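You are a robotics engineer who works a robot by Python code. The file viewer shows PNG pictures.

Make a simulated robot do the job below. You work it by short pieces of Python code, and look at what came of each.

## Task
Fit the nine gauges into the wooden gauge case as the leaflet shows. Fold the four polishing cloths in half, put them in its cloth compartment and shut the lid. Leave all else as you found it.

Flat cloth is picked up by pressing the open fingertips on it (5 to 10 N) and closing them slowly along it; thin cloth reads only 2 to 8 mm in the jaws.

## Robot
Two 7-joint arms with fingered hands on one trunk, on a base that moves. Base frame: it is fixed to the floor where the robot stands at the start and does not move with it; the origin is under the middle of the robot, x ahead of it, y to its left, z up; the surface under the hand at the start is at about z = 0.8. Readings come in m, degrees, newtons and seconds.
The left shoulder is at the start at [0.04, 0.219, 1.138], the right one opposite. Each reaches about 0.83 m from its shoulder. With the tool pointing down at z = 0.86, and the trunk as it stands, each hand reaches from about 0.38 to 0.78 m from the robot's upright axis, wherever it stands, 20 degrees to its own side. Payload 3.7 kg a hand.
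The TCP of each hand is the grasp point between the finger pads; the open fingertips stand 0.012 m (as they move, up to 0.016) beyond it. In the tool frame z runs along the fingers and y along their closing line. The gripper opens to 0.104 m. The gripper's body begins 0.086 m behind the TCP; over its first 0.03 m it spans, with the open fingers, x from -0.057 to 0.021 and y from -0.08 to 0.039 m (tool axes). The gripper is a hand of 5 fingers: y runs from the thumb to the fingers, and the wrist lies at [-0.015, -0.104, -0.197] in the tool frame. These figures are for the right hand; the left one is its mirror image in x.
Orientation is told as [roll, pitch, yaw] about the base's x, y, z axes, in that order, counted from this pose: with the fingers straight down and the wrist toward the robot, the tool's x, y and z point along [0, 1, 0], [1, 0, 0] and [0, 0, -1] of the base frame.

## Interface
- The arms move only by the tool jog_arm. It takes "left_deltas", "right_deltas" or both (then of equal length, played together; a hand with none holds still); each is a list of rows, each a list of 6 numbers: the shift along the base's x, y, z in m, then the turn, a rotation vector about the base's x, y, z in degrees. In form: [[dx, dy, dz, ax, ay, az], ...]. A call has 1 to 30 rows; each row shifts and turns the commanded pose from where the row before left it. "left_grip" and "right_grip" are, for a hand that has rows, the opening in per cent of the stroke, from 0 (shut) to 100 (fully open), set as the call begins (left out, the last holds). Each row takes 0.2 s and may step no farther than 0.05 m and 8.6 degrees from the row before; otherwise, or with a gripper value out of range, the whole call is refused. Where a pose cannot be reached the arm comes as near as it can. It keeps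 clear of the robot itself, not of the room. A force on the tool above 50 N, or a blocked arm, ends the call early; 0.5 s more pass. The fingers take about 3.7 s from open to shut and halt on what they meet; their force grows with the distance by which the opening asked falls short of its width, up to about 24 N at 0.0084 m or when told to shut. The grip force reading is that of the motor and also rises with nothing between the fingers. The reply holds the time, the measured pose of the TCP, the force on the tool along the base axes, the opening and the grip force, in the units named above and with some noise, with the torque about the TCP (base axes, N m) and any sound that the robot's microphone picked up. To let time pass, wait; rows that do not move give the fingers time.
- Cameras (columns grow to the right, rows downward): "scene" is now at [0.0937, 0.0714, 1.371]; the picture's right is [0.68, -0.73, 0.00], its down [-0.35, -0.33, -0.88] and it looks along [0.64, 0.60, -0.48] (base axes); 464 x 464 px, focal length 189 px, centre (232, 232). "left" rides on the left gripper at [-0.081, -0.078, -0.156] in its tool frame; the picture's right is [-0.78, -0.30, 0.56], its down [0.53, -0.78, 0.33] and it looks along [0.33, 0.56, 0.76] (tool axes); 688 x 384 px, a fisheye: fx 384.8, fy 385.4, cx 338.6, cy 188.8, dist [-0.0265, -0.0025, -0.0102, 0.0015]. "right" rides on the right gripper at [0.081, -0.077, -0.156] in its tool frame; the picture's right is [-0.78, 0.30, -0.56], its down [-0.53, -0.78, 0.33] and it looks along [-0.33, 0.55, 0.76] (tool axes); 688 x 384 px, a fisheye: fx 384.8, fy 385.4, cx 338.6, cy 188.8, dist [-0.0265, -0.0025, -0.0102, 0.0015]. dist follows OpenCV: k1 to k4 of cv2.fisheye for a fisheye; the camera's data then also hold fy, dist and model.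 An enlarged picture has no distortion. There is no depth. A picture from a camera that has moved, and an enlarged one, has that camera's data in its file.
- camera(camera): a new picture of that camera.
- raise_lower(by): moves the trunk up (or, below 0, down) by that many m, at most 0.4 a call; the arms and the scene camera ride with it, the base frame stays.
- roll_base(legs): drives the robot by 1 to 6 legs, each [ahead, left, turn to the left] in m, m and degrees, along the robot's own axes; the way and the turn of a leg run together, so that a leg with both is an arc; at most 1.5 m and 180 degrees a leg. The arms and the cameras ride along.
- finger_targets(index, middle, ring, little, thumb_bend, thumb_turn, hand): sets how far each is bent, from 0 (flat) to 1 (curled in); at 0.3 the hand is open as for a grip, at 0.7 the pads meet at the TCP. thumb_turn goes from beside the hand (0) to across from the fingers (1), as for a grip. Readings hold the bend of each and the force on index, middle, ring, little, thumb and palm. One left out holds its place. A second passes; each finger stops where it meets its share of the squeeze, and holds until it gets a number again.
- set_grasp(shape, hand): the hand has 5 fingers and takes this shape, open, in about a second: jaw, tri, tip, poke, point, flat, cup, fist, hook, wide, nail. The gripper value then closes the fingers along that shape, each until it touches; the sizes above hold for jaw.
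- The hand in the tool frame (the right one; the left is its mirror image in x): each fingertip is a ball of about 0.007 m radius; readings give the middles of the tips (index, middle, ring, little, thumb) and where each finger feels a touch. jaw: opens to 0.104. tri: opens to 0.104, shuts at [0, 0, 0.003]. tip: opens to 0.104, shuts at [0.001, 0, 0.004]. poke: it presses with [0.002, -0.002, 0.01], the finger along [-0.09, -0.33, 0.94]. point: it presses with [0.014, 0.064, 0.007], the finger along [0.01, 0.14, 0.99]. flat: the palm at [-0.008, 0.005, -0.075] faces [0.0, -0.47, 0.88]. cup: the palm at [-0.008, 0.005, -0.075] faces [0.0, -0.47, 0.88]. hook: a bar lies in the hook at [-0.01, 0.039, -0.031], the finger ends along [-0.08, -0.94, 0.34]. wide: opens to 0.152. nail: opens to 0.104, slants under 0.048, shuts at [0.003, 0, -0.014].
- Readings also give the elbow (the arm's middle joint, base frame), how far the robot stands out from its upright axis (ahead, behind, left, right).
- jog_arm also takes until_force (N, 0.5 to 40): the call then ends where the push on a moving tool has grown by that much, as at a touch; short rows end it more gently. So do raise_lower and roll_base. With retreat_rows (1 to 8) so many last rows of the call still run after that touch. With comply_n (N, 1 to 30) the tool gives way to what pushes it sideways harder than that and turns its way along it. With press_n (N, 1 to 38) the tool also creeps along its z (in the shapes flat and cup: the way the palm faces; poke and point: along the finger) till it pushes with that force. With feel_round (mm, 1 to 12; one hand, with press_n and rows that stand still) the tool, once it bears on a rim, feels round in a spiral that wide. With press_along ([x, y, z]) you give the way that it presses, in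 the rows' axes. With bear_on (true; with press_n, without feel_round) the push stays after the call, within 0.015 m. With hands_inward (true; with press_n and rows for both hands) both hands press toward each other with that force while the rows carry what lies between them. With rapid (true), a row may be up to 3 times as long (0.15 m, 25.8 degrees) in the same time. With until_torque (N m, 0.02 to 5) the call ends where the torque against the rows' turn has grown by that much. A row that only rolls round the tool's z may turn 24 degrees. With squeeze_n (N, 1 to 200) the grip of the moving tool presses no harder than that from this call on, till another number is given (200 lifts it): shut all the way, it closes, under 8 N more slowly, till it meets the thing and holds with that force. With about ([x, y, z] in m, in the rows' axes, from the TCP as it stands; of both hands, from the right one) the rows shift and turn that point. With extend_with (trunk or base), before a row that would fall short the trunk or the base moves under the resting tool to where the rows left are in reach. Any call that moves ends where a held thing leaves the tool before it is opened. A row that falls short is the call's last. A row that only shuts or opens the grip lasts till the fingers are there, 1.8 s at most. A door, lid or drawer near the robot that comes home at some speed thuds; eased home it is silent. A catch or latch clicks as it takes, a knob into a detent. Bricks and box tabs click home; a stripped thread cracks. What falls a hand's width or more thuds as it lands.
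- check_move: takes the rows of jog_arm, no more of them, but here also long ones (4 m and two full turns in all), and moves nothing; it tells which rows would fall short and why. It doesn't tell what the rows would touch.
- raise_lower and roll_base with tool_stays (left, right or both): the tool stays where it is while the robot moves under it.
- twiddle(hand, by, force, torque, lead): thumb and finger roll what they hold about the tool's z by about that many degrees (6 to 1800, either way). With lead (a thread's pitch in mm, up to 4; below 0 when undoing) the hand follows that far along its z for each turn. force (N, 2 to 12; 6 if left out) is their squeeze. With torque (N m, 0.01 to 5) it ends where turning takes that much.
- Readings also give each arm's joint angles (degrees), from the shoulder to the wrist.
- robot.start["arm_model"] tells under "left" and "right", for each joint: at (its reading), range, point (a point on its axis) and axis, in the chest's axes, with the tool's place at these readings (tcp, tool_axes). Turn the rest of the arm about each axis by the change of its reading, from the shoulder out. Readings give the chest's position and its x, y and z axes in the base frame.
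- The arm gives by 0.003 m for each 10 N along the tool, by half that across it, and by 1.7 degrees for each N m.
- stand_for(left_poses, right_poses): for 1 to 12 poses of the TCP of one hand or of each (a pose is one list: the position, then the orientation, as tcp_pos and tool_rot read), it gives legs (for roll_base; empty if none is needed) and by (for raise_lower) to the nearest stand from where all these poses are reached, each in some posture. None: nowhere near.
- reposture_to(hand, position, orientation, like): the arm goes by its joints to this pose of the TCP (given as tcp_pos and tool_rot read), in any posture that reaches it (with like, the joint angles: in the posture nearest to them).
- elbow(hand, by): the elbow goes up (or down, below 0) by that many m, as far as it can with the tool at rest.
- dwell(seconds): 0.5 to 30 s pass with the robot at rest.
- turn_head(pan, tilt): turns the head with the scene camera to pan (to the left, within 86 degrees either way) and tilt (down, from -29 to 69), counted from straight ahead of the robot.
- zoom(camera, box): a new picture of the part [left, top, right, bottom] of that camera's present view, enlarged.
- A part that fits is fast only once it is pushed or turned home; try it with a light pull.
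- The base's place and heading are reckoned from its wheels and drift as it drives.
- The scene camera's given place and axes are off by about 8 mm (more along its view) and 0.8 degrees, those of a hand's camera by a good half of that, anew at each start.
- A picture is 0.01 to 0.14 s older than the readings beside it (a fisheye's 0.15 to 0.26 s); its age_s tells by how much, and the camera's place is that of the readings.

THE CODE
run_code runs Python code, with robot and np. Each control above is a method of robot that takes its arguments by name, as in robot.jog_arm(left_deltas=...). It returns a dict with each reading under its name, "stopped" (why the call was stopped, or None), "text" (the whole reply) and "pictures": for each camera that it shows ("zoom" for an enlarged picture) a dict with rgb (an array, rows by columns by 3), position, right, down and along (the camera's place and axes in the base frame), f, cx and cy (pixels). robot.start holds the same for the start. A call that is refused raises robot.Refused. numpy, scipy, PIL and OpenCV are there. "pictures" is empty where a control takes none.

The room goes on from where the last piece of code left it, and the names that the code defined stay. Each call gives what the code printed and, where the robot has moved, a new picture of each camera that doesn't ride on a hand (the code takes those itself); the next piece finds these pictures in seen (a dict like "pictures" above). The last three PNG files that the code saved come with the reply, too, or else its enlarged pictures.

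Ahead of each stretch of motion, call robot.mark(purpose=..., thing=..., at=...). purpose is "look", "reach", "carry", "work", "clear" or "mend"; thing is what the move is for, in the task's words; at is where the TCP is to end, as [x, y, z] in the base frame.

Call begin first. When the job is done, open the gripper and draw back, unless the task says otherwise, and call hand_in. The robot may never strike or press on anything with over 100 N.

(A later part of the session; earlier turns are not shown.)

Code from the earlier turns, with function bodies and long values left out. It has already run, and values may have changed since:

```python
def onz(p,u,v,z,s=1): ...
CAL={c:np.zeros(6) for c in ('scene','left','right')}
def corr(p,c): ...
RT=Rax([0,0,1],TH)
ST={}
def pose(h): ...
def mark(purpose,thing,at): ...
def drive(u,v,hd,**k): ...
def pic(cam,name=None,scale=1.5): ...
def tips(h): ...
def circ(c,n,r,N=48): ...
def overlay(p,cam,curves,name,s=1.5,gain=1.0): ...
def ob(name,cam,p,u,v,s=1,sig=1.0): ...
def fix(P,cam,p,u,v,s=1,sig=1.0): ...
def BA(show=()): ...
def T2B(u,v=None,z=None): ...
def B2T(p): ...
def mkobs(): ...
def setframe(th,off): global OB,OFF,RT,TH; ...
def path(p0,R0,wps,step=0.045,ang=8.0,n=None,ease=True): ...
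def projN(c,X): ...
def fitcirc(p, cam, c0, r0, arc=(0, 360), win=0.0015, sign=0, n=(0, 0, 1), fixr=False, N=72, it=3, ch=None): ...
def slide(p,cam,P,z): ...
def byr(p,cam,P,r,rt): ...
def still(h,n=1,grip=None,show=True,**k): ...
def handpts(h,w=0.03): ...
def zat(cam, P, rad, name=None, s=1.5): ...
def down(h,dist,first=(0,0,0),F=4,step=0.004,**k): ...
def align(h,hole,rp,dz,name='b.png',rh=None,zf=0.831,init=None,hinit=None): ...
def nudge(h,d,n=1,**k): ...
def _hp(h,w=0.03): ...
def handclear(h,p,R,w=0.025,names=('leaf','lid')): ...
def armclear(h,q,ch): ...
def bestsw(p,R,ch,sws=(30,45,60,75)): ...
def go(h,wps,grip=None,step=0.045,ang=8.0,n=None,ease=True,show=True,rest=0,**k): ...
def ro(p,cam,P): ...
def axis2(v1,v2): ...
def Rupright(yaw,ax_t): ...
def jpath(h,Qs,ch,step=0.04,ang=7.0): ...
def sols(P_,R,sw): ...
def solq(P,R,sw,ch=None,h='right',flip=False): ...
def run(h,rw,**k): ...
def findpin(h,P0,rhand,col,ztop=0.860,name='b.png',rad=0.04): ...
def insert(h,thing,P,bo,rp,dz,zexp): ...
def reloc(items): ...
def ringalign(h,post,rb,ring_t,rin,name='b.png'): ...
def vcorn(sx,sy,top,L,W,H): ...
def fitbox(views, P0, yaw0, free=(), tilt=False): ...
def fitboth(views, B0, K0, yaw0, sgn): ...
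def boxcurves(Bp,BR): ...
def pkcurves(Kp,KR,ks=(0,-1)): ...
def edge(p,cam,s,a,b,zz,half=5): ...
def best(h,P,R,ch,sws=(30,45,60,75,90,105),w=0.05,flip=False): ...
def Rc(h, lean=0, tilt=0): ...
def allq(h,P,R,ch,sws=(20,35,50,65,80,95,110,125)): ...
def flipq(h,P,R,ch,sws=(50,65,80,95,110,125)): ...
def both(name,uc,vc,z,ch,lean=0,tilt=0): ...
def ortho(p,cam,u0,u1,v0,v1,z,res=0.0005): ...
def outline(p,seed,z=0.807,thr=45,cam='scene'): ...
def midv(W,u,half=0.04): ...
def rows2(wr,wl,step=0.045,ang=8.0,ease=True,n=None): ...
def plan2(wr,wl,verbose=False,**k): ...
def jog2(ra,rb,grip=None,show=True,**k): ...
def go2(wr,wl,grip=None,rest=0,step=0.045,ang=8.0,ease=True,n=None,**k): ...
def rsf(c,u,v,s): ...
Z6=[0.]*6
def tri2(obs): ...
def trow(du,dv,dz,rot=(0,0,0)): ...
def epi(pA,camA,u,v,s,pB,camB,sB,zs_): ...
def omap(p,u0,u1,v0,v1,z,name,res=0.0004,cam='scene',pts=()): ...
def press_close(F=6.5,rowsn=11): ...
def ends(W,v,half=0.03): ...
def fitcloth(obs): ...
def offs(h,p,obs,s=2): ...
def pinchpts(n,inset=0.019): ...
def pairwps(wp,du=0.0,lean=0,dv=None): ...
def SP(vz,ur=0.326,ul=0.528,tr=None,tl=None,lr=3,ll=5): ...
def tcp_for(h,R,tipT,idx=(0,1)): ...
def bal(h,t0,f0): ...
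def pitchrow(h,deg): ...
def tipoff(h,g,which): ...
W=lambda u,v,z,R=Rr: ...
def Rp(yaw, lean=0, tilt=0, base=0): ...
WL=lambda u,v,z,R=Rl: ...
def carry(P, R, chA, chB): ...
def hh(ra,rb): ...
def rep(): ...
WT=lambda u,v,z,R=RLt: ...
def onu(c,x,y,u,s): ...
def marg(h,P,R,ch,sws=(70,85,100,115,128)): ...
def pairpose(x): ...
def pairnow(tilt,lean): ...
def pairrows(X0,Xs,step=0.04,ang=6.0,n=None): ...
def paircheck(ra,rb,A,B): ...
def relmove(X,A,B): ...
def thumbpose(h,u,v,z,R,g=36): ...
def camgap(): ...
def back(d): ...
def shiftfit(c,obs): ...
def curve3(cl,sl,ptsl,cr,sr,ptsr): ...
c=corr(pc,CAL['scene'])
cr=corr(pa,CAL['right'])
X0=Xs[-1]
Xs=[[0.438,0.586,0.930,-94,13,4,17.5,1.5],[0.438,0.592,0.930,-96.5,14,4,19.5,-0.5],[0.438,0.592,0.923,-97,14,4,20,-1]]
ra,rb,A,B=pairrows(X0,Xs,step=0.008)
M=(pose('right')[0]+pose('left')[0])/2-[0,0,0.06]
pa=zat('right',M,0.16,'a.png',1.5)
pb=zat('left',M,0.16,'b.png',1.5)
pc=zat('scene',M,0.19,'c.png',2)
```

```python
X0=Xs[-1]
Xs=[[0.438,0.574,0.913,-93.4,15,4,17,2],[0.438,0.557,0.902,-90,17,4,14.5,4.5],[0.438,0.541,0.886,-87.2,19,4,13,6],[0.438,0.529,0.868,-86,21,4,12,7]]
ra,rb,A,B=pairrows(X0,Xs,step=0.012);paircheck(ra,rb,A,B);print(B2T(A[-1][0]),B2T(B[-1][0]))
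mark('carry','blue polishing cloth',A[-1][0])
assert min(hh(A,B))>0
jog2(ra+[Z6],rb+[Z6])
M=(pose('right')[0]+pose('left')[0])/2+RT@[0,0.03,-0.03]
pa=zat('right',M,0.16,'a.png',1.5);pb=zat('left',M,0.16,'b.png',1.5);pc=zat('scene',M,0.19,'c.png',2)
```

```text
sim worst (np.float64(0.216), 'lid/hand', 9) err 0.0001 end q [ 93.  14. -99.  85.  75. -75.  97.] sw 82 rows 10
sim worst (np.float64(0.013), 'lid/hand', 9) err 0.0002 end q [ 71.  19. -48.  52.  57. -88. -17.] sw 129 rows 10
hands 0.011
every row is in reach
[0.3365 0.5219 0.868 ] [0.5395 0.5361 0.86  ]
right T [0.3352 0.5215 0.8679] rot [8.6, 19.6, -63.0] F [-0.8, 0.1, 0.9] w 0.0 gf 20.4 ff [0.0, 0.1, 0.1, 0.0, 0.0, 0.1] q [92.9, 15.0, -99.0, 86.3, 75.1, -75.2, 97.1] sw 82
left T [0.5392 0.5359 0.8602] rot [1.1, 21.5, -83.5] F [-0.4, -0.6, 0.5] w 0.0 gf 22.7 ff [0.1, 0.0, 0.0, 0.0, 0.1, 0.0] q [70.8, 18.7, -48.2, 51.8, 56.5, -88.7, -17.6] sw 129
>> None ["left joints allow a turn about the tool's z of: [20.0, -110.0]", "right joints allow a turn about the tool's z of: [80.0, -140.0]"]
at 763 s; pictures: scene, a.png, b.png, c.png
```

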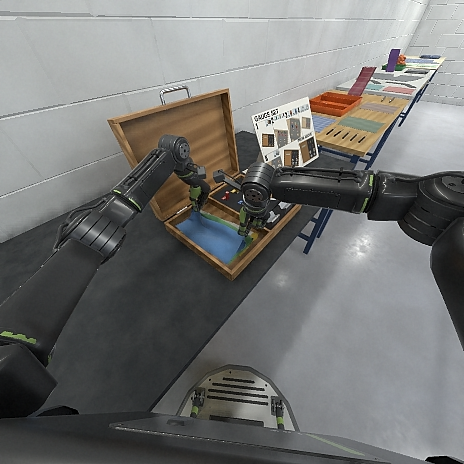

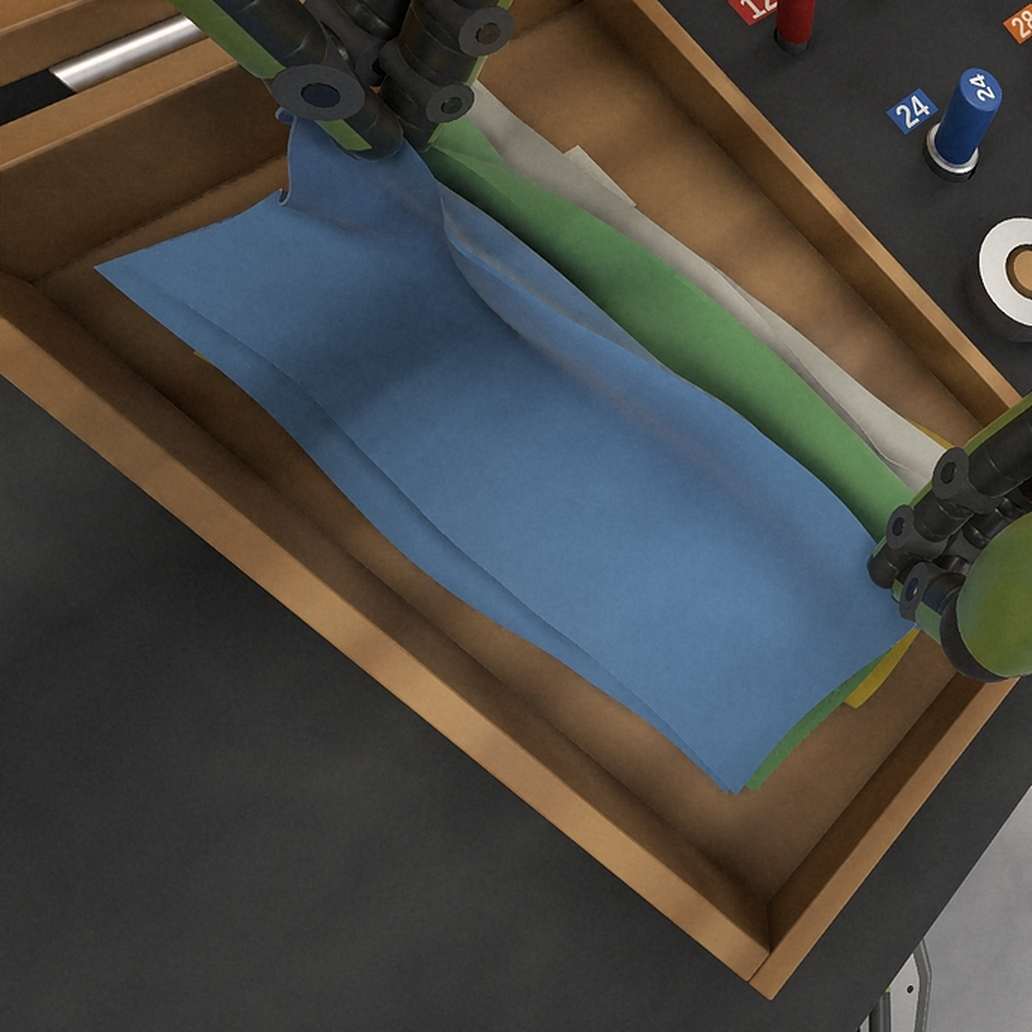

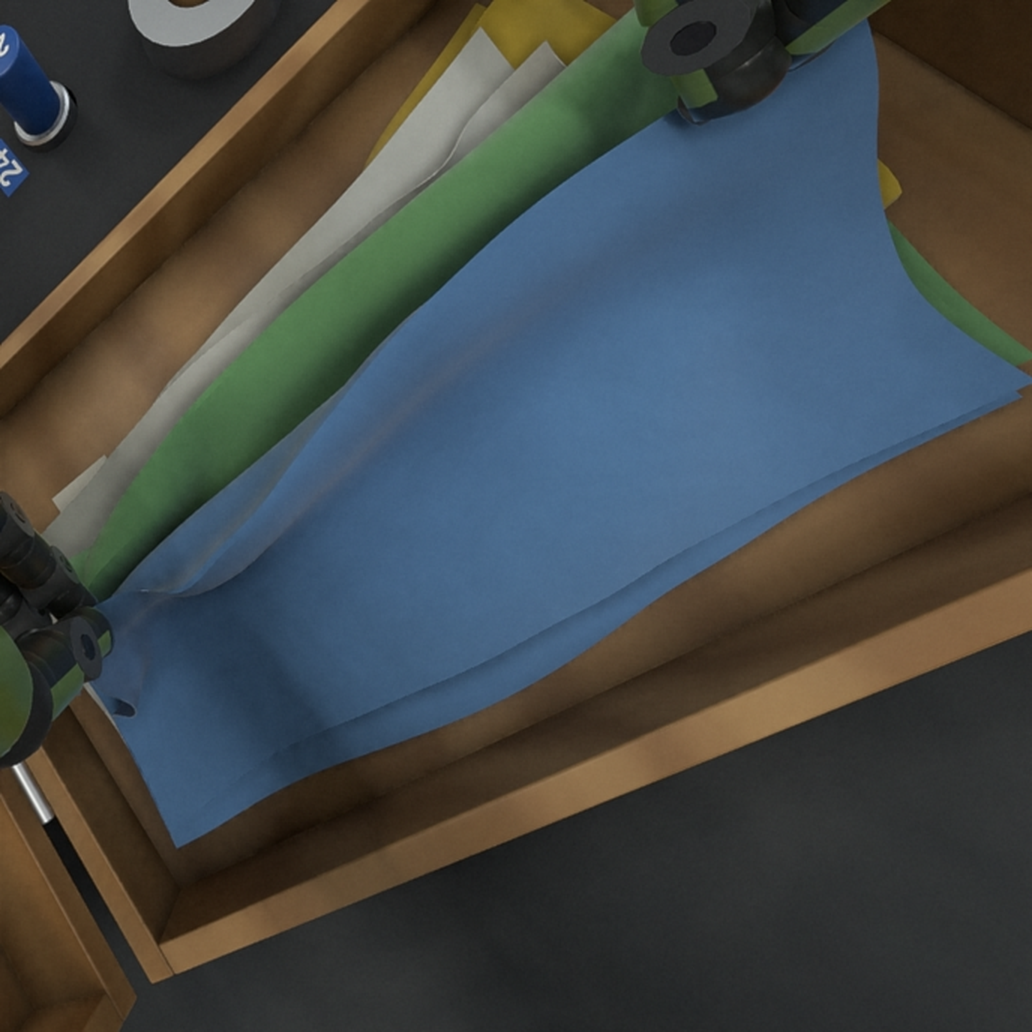

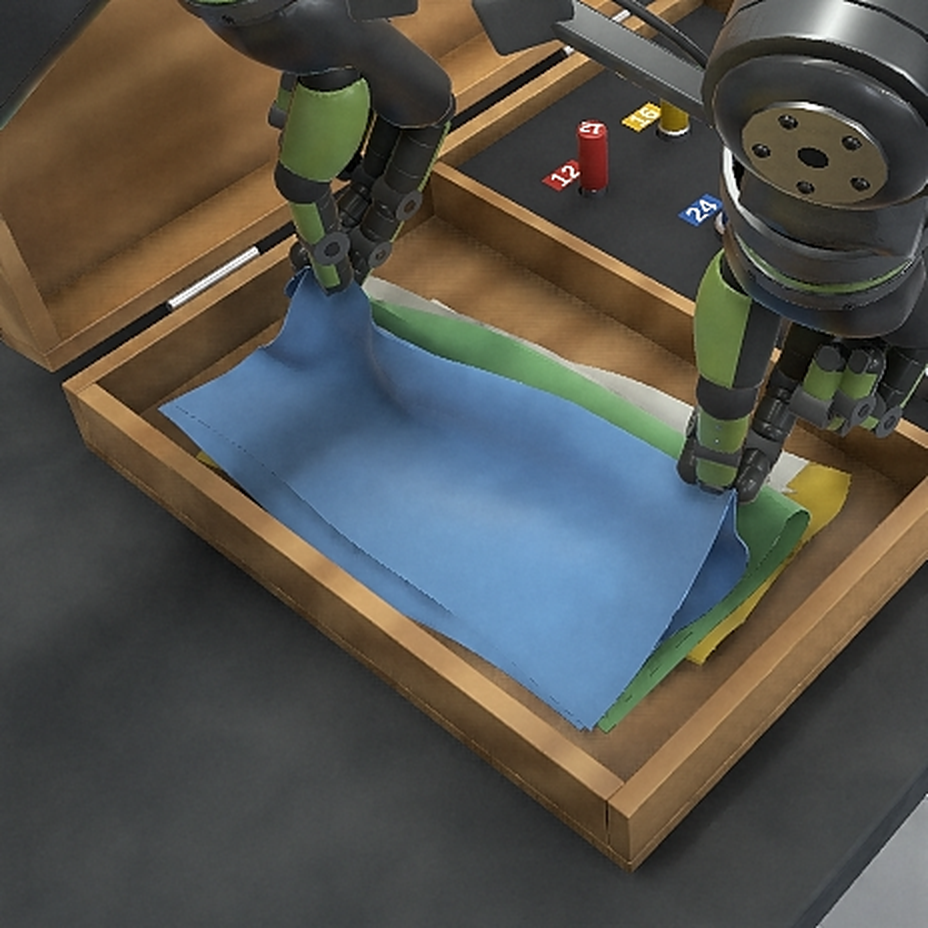

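```python
X0=Xs[-1]
Xs=[[0.437,0.521,0.859,-87.5,22,5,13,6],[0.436,0.515,0.851,-89,23,6,14,5]]
ra,rb,A,B=pairrows(X0,Xs,step=0.009);paircheck(ra,rb,A,B);print(B2T(A[-1][0]),B2T(B[-1][0]))
mark('carry','blue polishing cloth',A[-1][0])
assert min(hh(A,B))>0
for h,S in (('right',A),('left',B)):
    X,r=handpts(h,0.01);W=np.array([B2T(S[-1][1]@x+S[-1][0]) for x in X]);k=np.argsort(W[:,2]-r)[:30];print(h,'max u low',max((W[i,0]+r[i],W[i,2]) for i in range(len(W)) if W[i,2]-r[i]<0.86),'min v',min((W[i,1]-r[i],W[i,2]-r[i]) for i in range(len(W)) if W[i,2]-r[i]<0.88))
```

```text
sim worst (np.float64(0.216), 'table/arm', 4) err 0.0 end q [ 90.  17. -99.  86.  74. -72.  98.] sw 83 rows 5
sim worst (np.float64(0.014), 'lid/hand', 1) err 0.0001 end q [ 73.  14. -51.  43.  54. -85. -22.] sw 128 rows 5
hands 0.013
every row is in reach
[0.3343 0.5132 0.851 ] [0.5377 0.5168 0.843 ]
right max u low (np.float64(0.35342537091763593), np.float64(0.8445710818867092)) min v (np.float64(0.44823958268155095), np.float64(0.8779324727335084))
left max u low (np.float64(0.5542110170159178), np.float64(0.8351227724988094)) min v (np.float64(0.4570268108495734), np.float64(0.8795932386359416))
at 763 s; pictures: scene
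```

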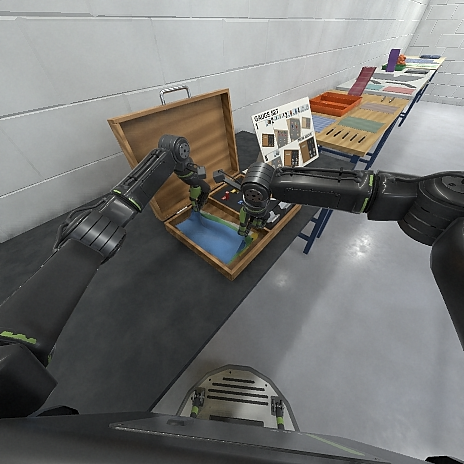

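```python
jog2(ra+[Z6],rb+[Z6])
M=(pose('right')[0]+pose('left')[0])/2+RT@[0,0.03,-0.02]
pa=zat('right',M,0.16,'a.png',1.5);pb=zat('left',M,0.16,'b.png',1.5);pc=zat('scene',M,0.19,'c.png',2)
```

```text
right T [0.3347 0.5129 0.851 ] rot [11.5, 21.0, -63.8] F [-0.6, 0.6, 0.7] w 0.0 gf 20.4 ff [0.1, 0.0, 0.0, 0.0, 0.1, 0.0] q [90.3, 16.9, -98.8, 85.7, 73.9, -72.0, 97.7] sw 83
left T [0.5379 0.5169 0.8431] rot [3.8, 23.5, -84.2] F [-0.2, -0.4, 0.4] w 0.0 gf 22.0 ff [0.0, 0.1, 0.1, 0.0, 0.0, 0.0] q [72.8, 13.2, -50.6, 42.4, 54.0, -85.3, -21.6] sw 128
>> None ["left joints allow a turn about the tool's z of: [10.0, -90.0]", "right joints allow a turn about the tool's z of: [80.0, -140.0]"]
at 765 s; pictures: scene, a.png, b.png, c.png
```

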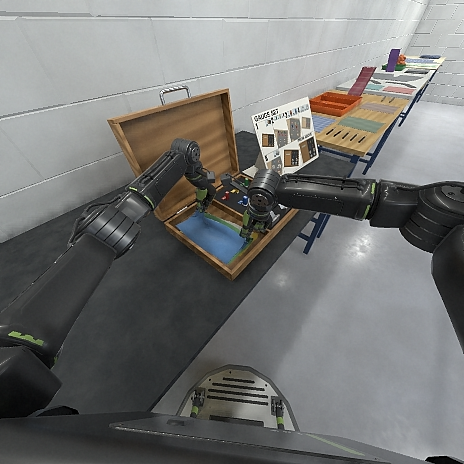

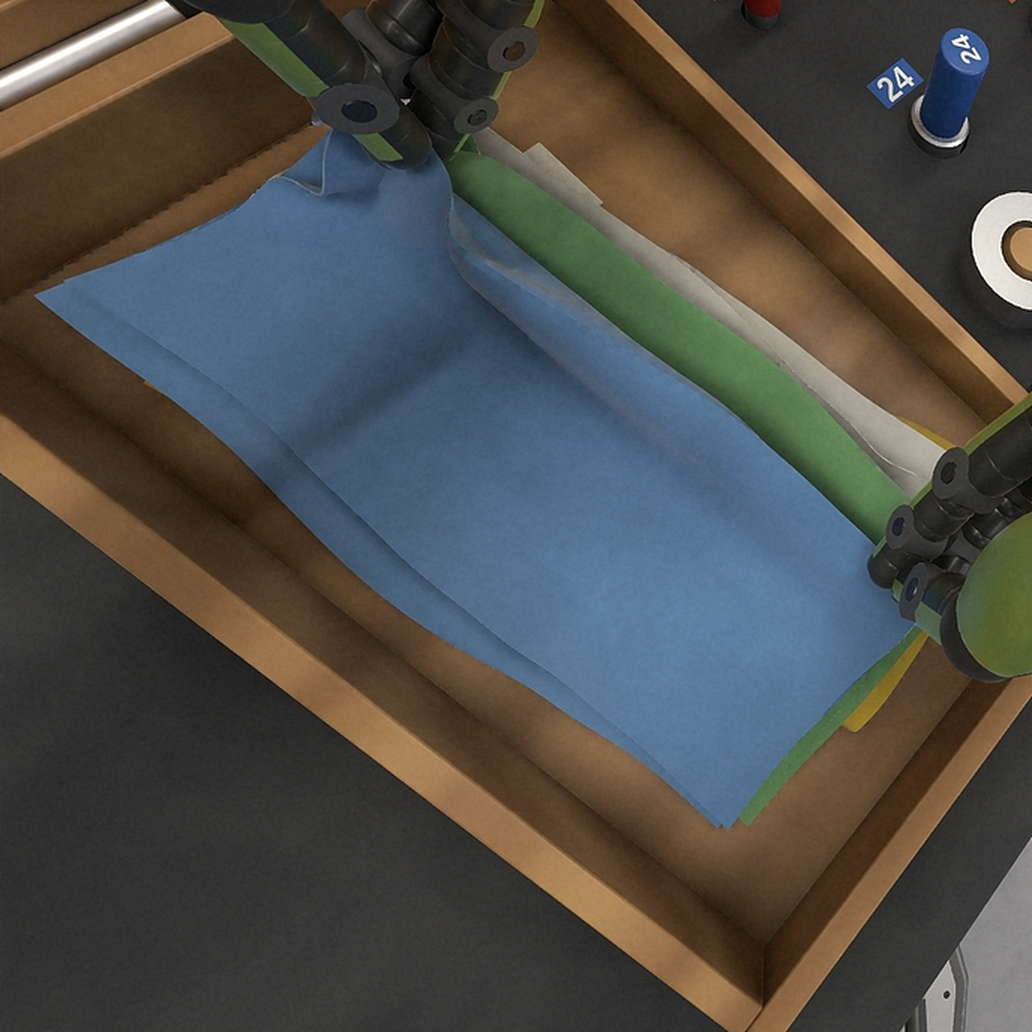

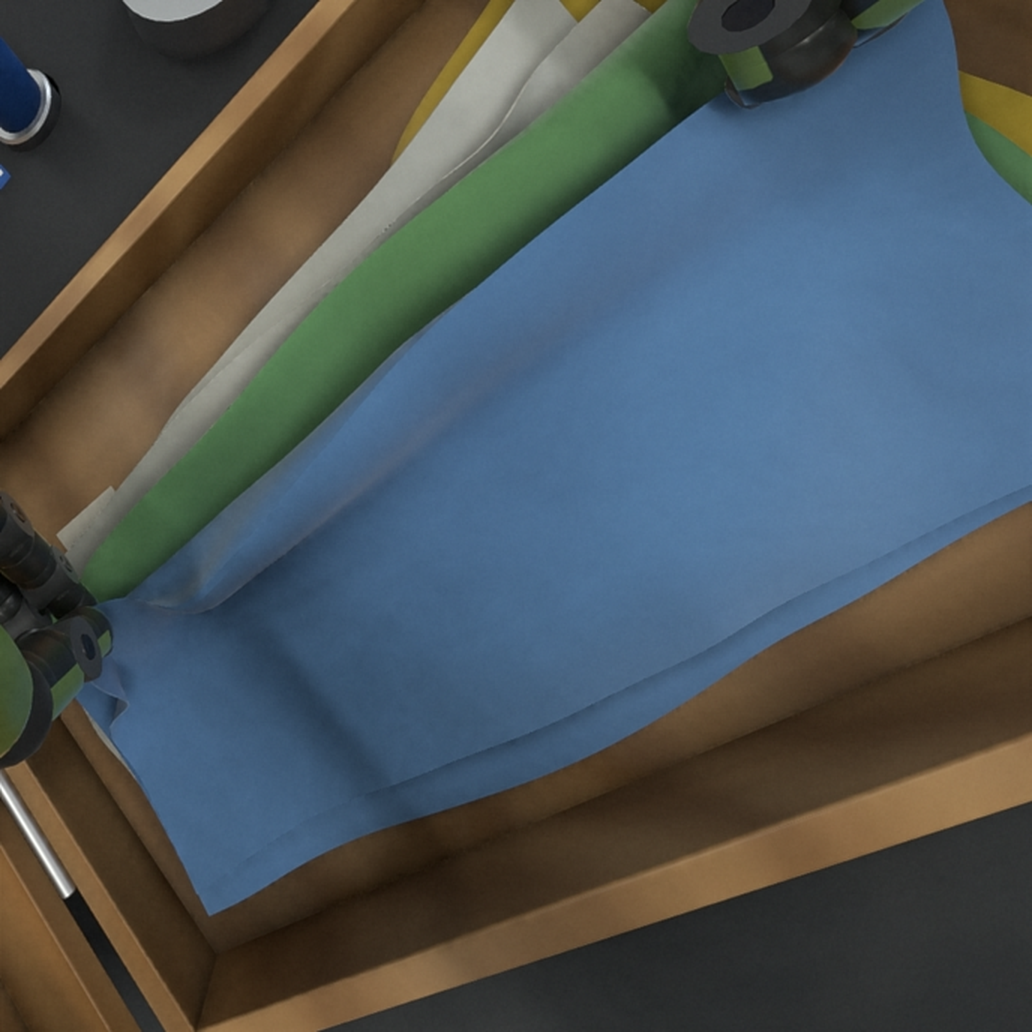

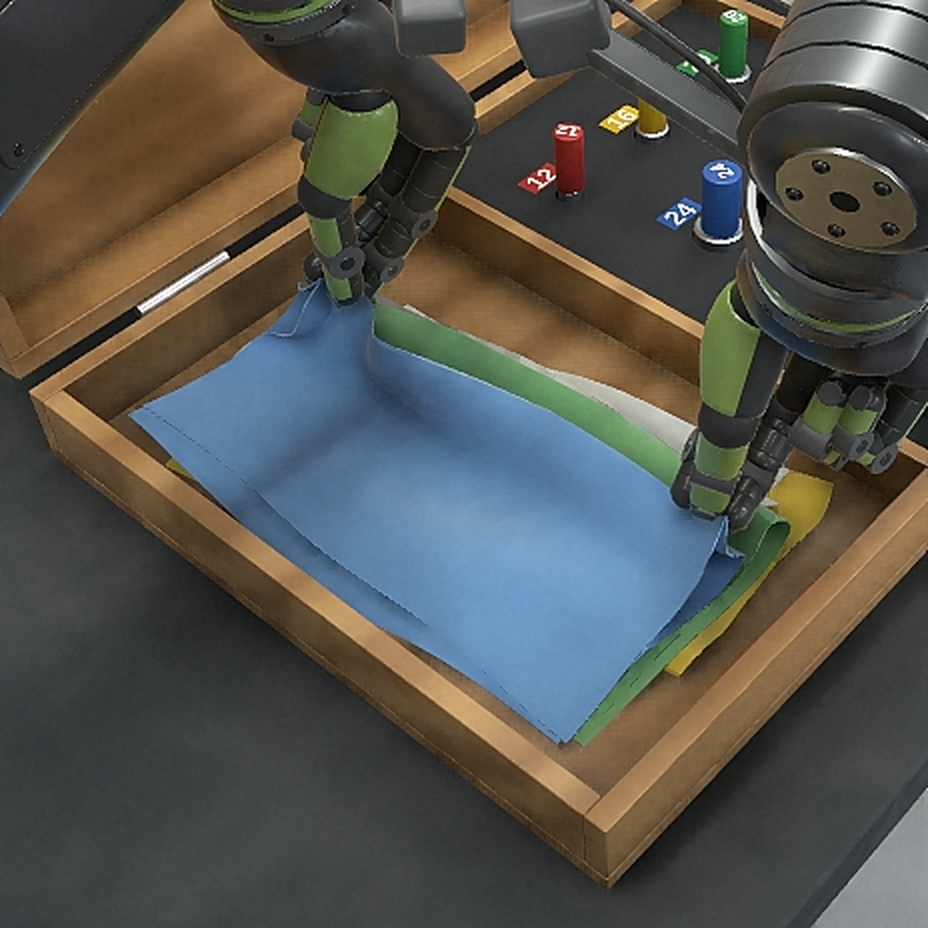

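```python
X0=Xs[-1]
mark('clear','blue polishing cloth',T2B(0.334,0.52,0.925))
jog2([trow(0,0.0008,0.0005)]*4,[trow(0,0.0008,0.0005)]*4,grip=26,show=False)
X0=[0.436,0.518,0.853,-89,23,6,14,5]
Xs=[[0.435,0.519,0.875,-89,21,6,14,5],[0.43,0.535,0.925,-89,14,4,14,5]]
ra,rb,A,B=pairrows(X0,Xs,step=0.018);print(min(hh(A,B)))
jog2(ra+[Z6],rb+[Z6])
M=T2B(0.44,0.55,0.83)
pa=zat('right',M,0.16,'a.png',1.5);pb=zat('left',M,0.16,'b.png',1.5);pc=zat('scene',M,0.19,'c.png',2)
```

```text
>> None ["left joints allow a turn about the tool's z of: [20.0, -90.0]", "right joints allow a turn about the tool's z of: [80.0, -140.0]"]
0.012
right T [0.3286 0.5325 0.9253] rot [7.5, 12.6, -64.3] F [-0.6, 0.2, 0.5] w 0.0284 gf 0.1 ff [0.1, 0.1, 0.0, 0.0, 0.0, 0.0] q [100.1, 14.9, -97.9, 93.7, 73.9, -81.9, 103.9] sw 80
left T [0.5324 0.5377 0.9173] rot [3.0, 14.2, -83.5] F [-0.4, -0.2, 0.9] w 0.0277 gf 0.0 ff [0.0, 0.0, 0.0, 0.0, 0.0, 0.0] q [71.3, 24.1, -45.8, 65.5, 58.8, -90.2, -12.3] sw 129
>> None ["left joints allow a turn about the tool's z of: [40.0, -120.0]", "right joints allow a turn about the tool's z of: [90.0, -170.0]"]
at 768 s; pictures: scene, a.png, b.png, c.png
```

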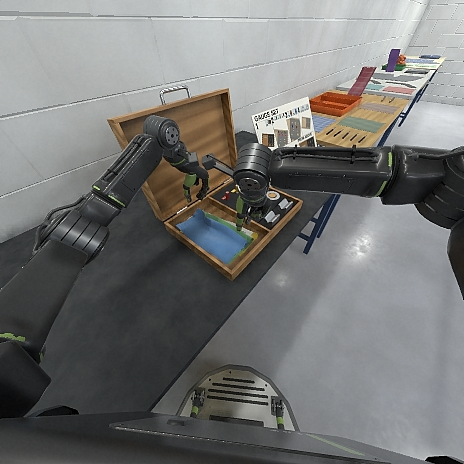

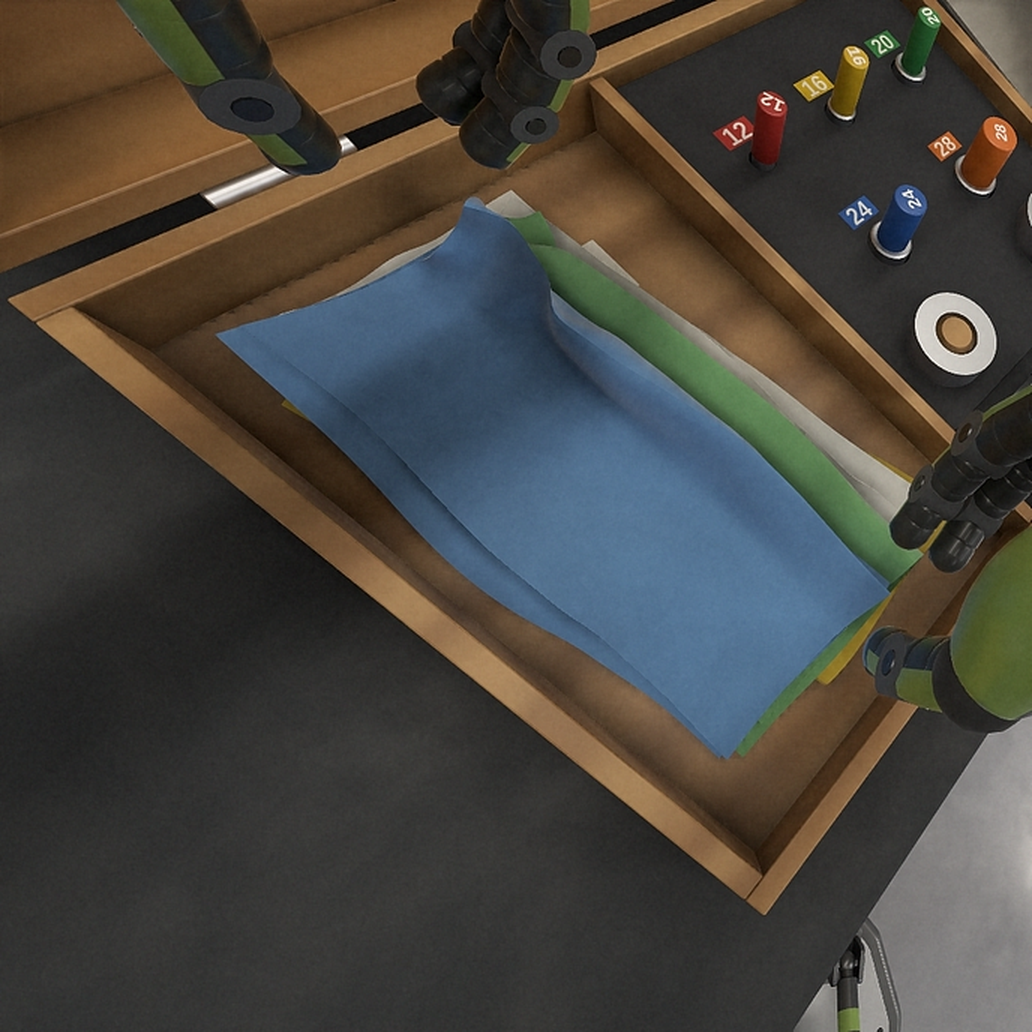

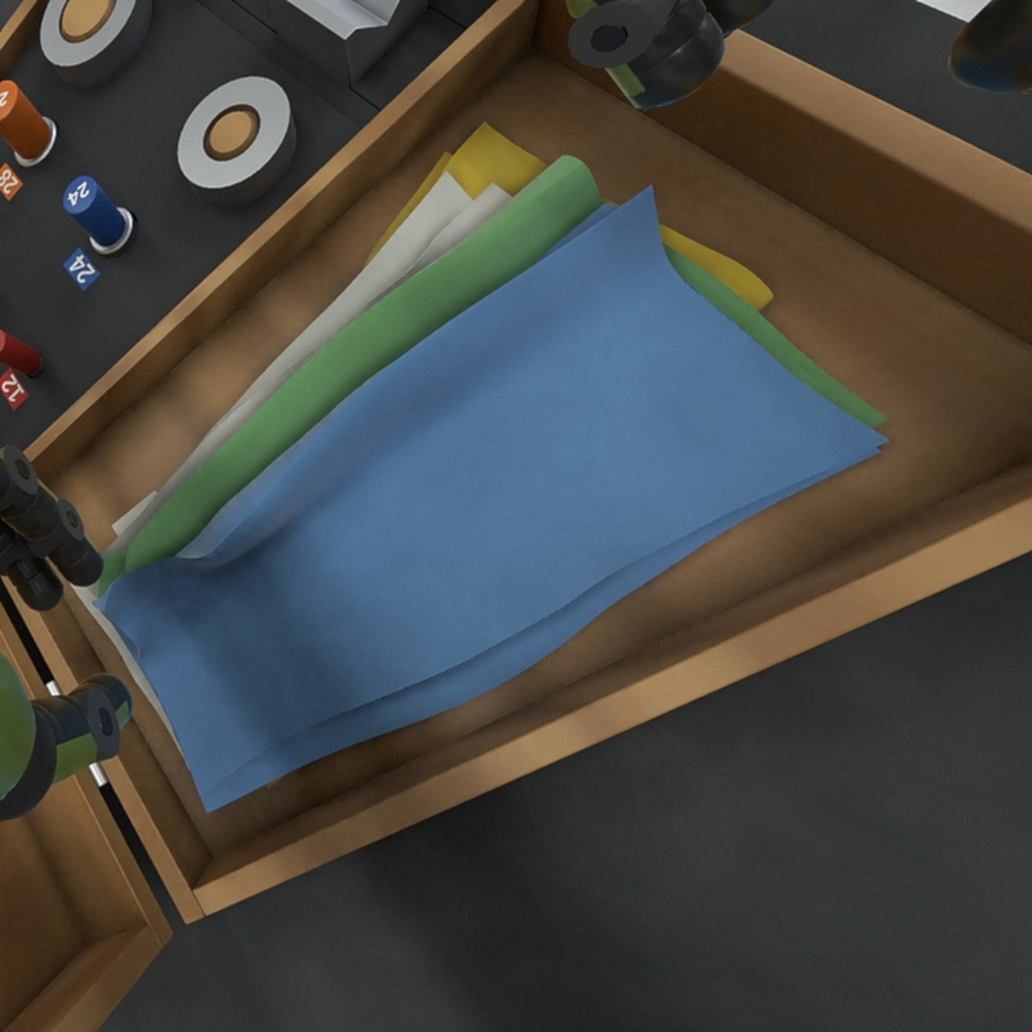

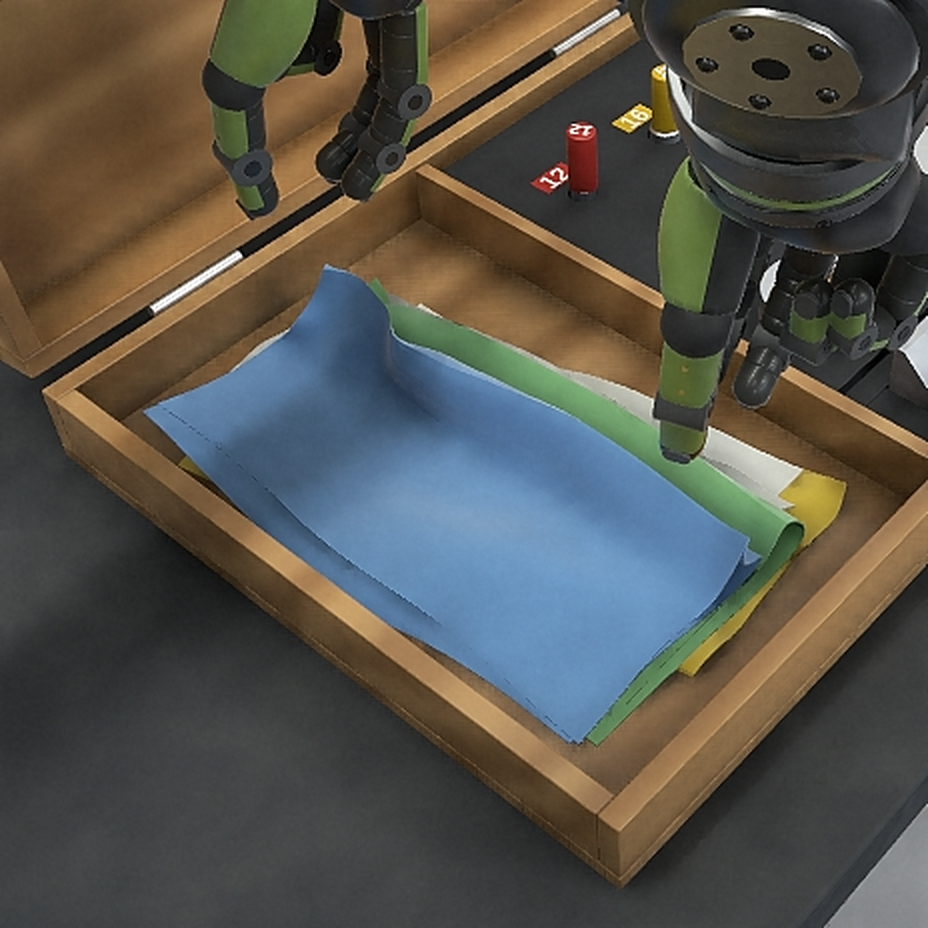

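```python
print('peak far',tri2([(pc,'scene',328,265,2),(pa,'right',472,197,1.5)]))
print('peak near',tri2([(pc,'scene',749,536,2),(pa,'right',890,590,1.5)]),tri2([(pc,'scene',749,536,2),(pa,'right',890,590,1.5),(pb,'left',651,185,1.5)]))
print('kink',tri2([(pc,'scene',388,318,2),(pa,'right',550,290,1.5)]))
print('NR',tri2([(pc,'scene',586,741,2),(pa,'right',728,758,1.5)]),'FL',tri2([(pc,'scene',143,411,2),(pa,'right',217,334,1.5)]))
print('green near loop',tri2([(pc,'scene',797,522,2),(pb,'left',570,156,1.5)]))
omap(pa,0.28,0.60,0.43,0.65,0.828,'a.png',res=0.0003,cam='right')
zat('right',T2B(0.52,0.52,0.84),0.06,'b.png',1.5);zat('scene',T2B(0.33,0.52,0.83),0.05,'c.png',2);
```

```text
peak far (array([0.5527, 0.5178, 0.8548]), np.float64(0.1))
peak near (array([0.3216, 0.5158, 0.8461]), np.float64(0.1)) (array([0.3218, 0.5181, 0.8463]), np.float64(6.2))
kink (array([0.5084, 0.5236, 0.8533]), np.float64(1.0))
NR (array([0.3224, 0.6109, 0.8165]), np.float64(3.5)) FL (array([0.571 , 0.6128, 0.8258]), np.float64(0.0))
green near loop (array([0.3189, 0.4898, 0.8309]), np.float64(4.0))
at 768 s; pictures: a.png, b.png, c.png
```

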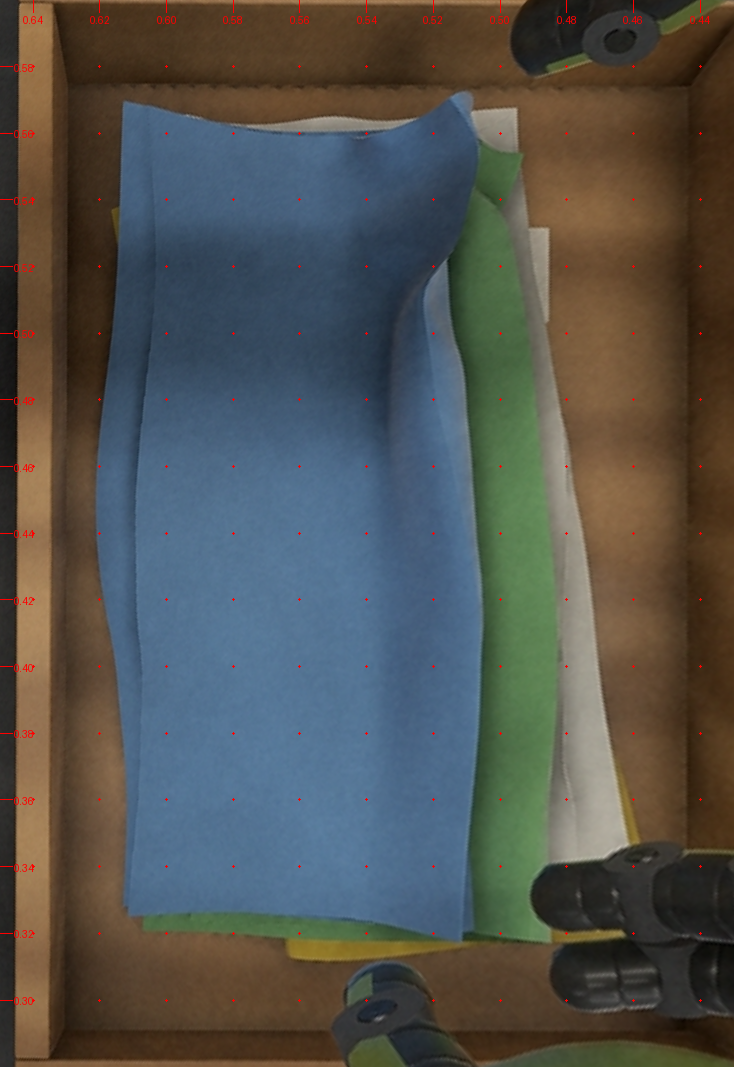

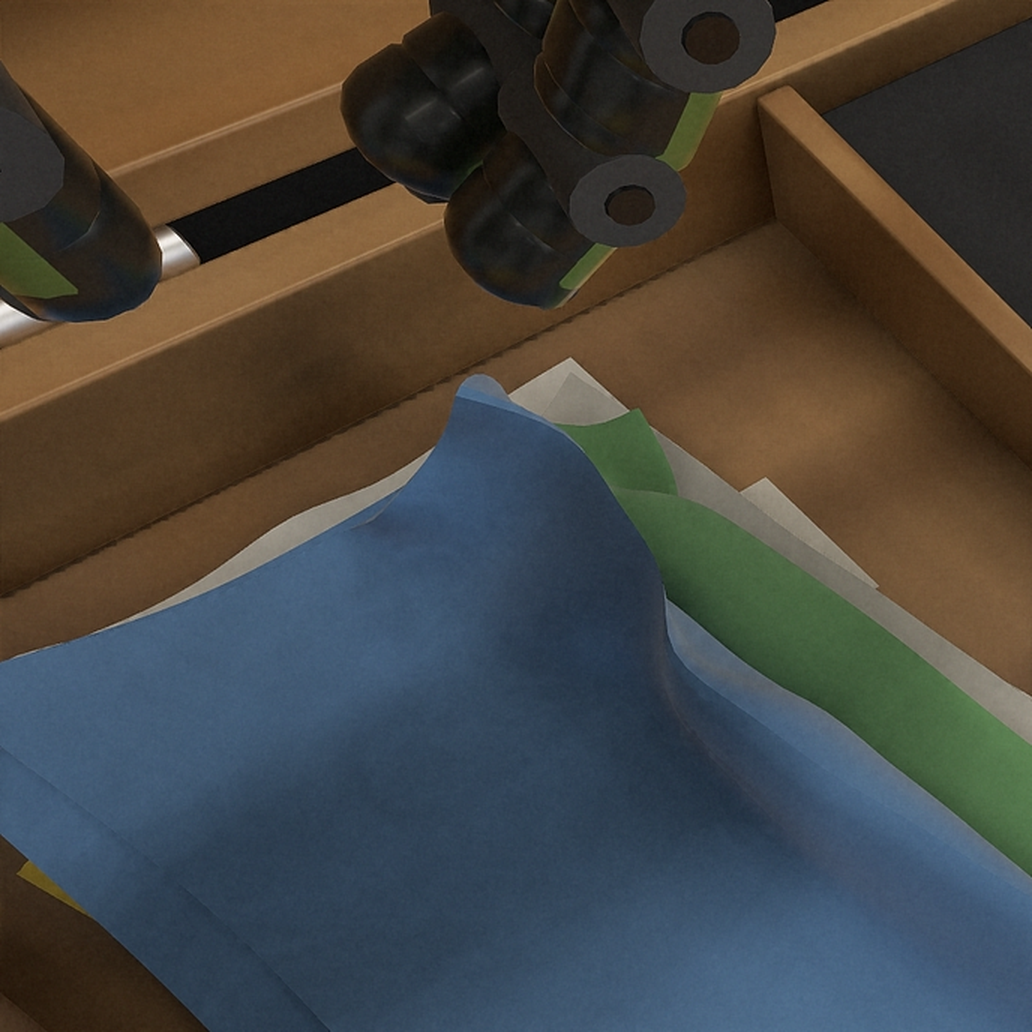

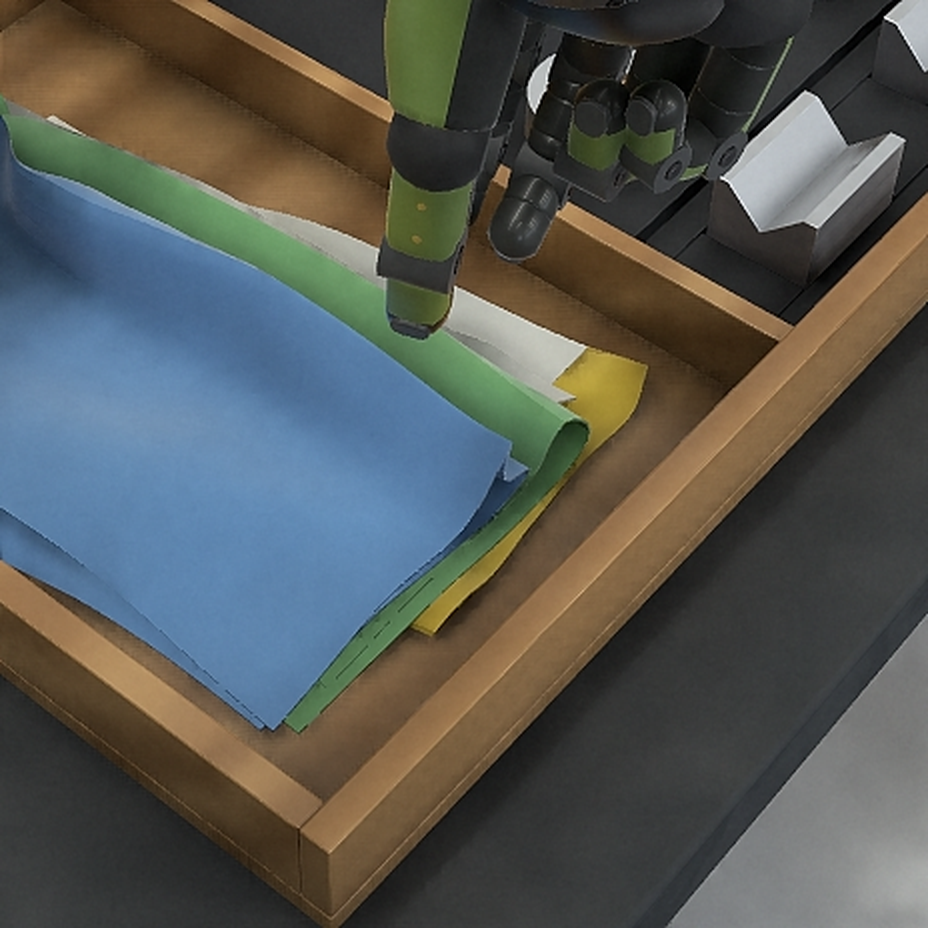

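```python
RRp=Rp(14,5,16,-89);RLp=Rp(-5,5,16,-89)
def fpose(h,u,v,z,R,g=26): return (T2B(u,v,z+(0 if h=='right' else -0.008))-R@tipoff(h,g,'f'),R)
wr=[fpose('right',0.338,0.527,0.875,RRp),fpose('right',0.340,0.526,0.856,RRp),fpose('right',0.340,0.523,0.842,RRp)]
wl=[fpose('left',0.536,0.536,0.878,RLp),fpose('left',0.537,0.530,0.860,RLp),fpose('left',0.537,0.517,0.843,RLp)]
ra,rb,A,B=rows2(wr,wl,step=0.014);paircheck(ra,rb,A,B);print(B2T(A[-1][0]),B2T(B[-1][0]))
assert min(hh(A,B))>0
mark('work','blue polishing cloth',A[-1][0])
jog2(ra,rb,show=False)
jog2([Z6]*4,[Z6]*4,press_n=3)
M=T2B(0.44,0.55,0.83)
pa=zat('right',M,0.16,'a.png',1.5);pb=zat('left',M,0.16,'b.png',1.5);pc=zat('scene',M,0.19,'c.png',2)
```

```text
sim worst (np.float64(0.214), 'table/arm', 6) err 0.0001 end q [  93.   13. -102.   92.   68.  -76.  108.] sw 80 rows 7
sim worst (np.float64(0.016), 'lid/hand', 6) err 0.0002 end q [ 66.  23. -48.  61.  57. -83. -16.] sw 128 rows 7
hands 0.012
every row is in reach
[0.3346 0.5418 0.8517] [0.5376 0.5362 0.8453]
>> None ["left joints allow a turn about the tool's z of: [30.0, -110.0]", "right joints allow a turn about the tool's z of: [90.0, -160.0]"]
right T [0.3348 0.5433 0.848 ] rot [8.6, 14.4, -64.6] F [-0.8, 0.5, 0.6] w 0.0284 gf 0.0 ff [0.1, 0.0, 0.1, 0.1, 0.1, 0.1] q [92.1, 13.1, -102.2, 92.3, 67.0, -75.9, 108.3] sw 80
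left T [0.5371 0.5371 0.8433] rot [3.4, 16.1, -84.0] F [-0.2, -0.2, 0.9] w 0.0274 gf 0.0 ff [0.0, 0.1, 0.1, 0.1, 0.0, 0.1] q [65.5, 22.8, -47.6, 61.3, 56.1, -83.4, -15.8] sw 128
>> None ["left joints allow a turn about the tool's z of: [30.0, -110.0]", "right joints allow a turn about the tool's z of: [90.0, -160.0]"]
at 771 s; pictures: scene, a.png, b.png, c.png
```

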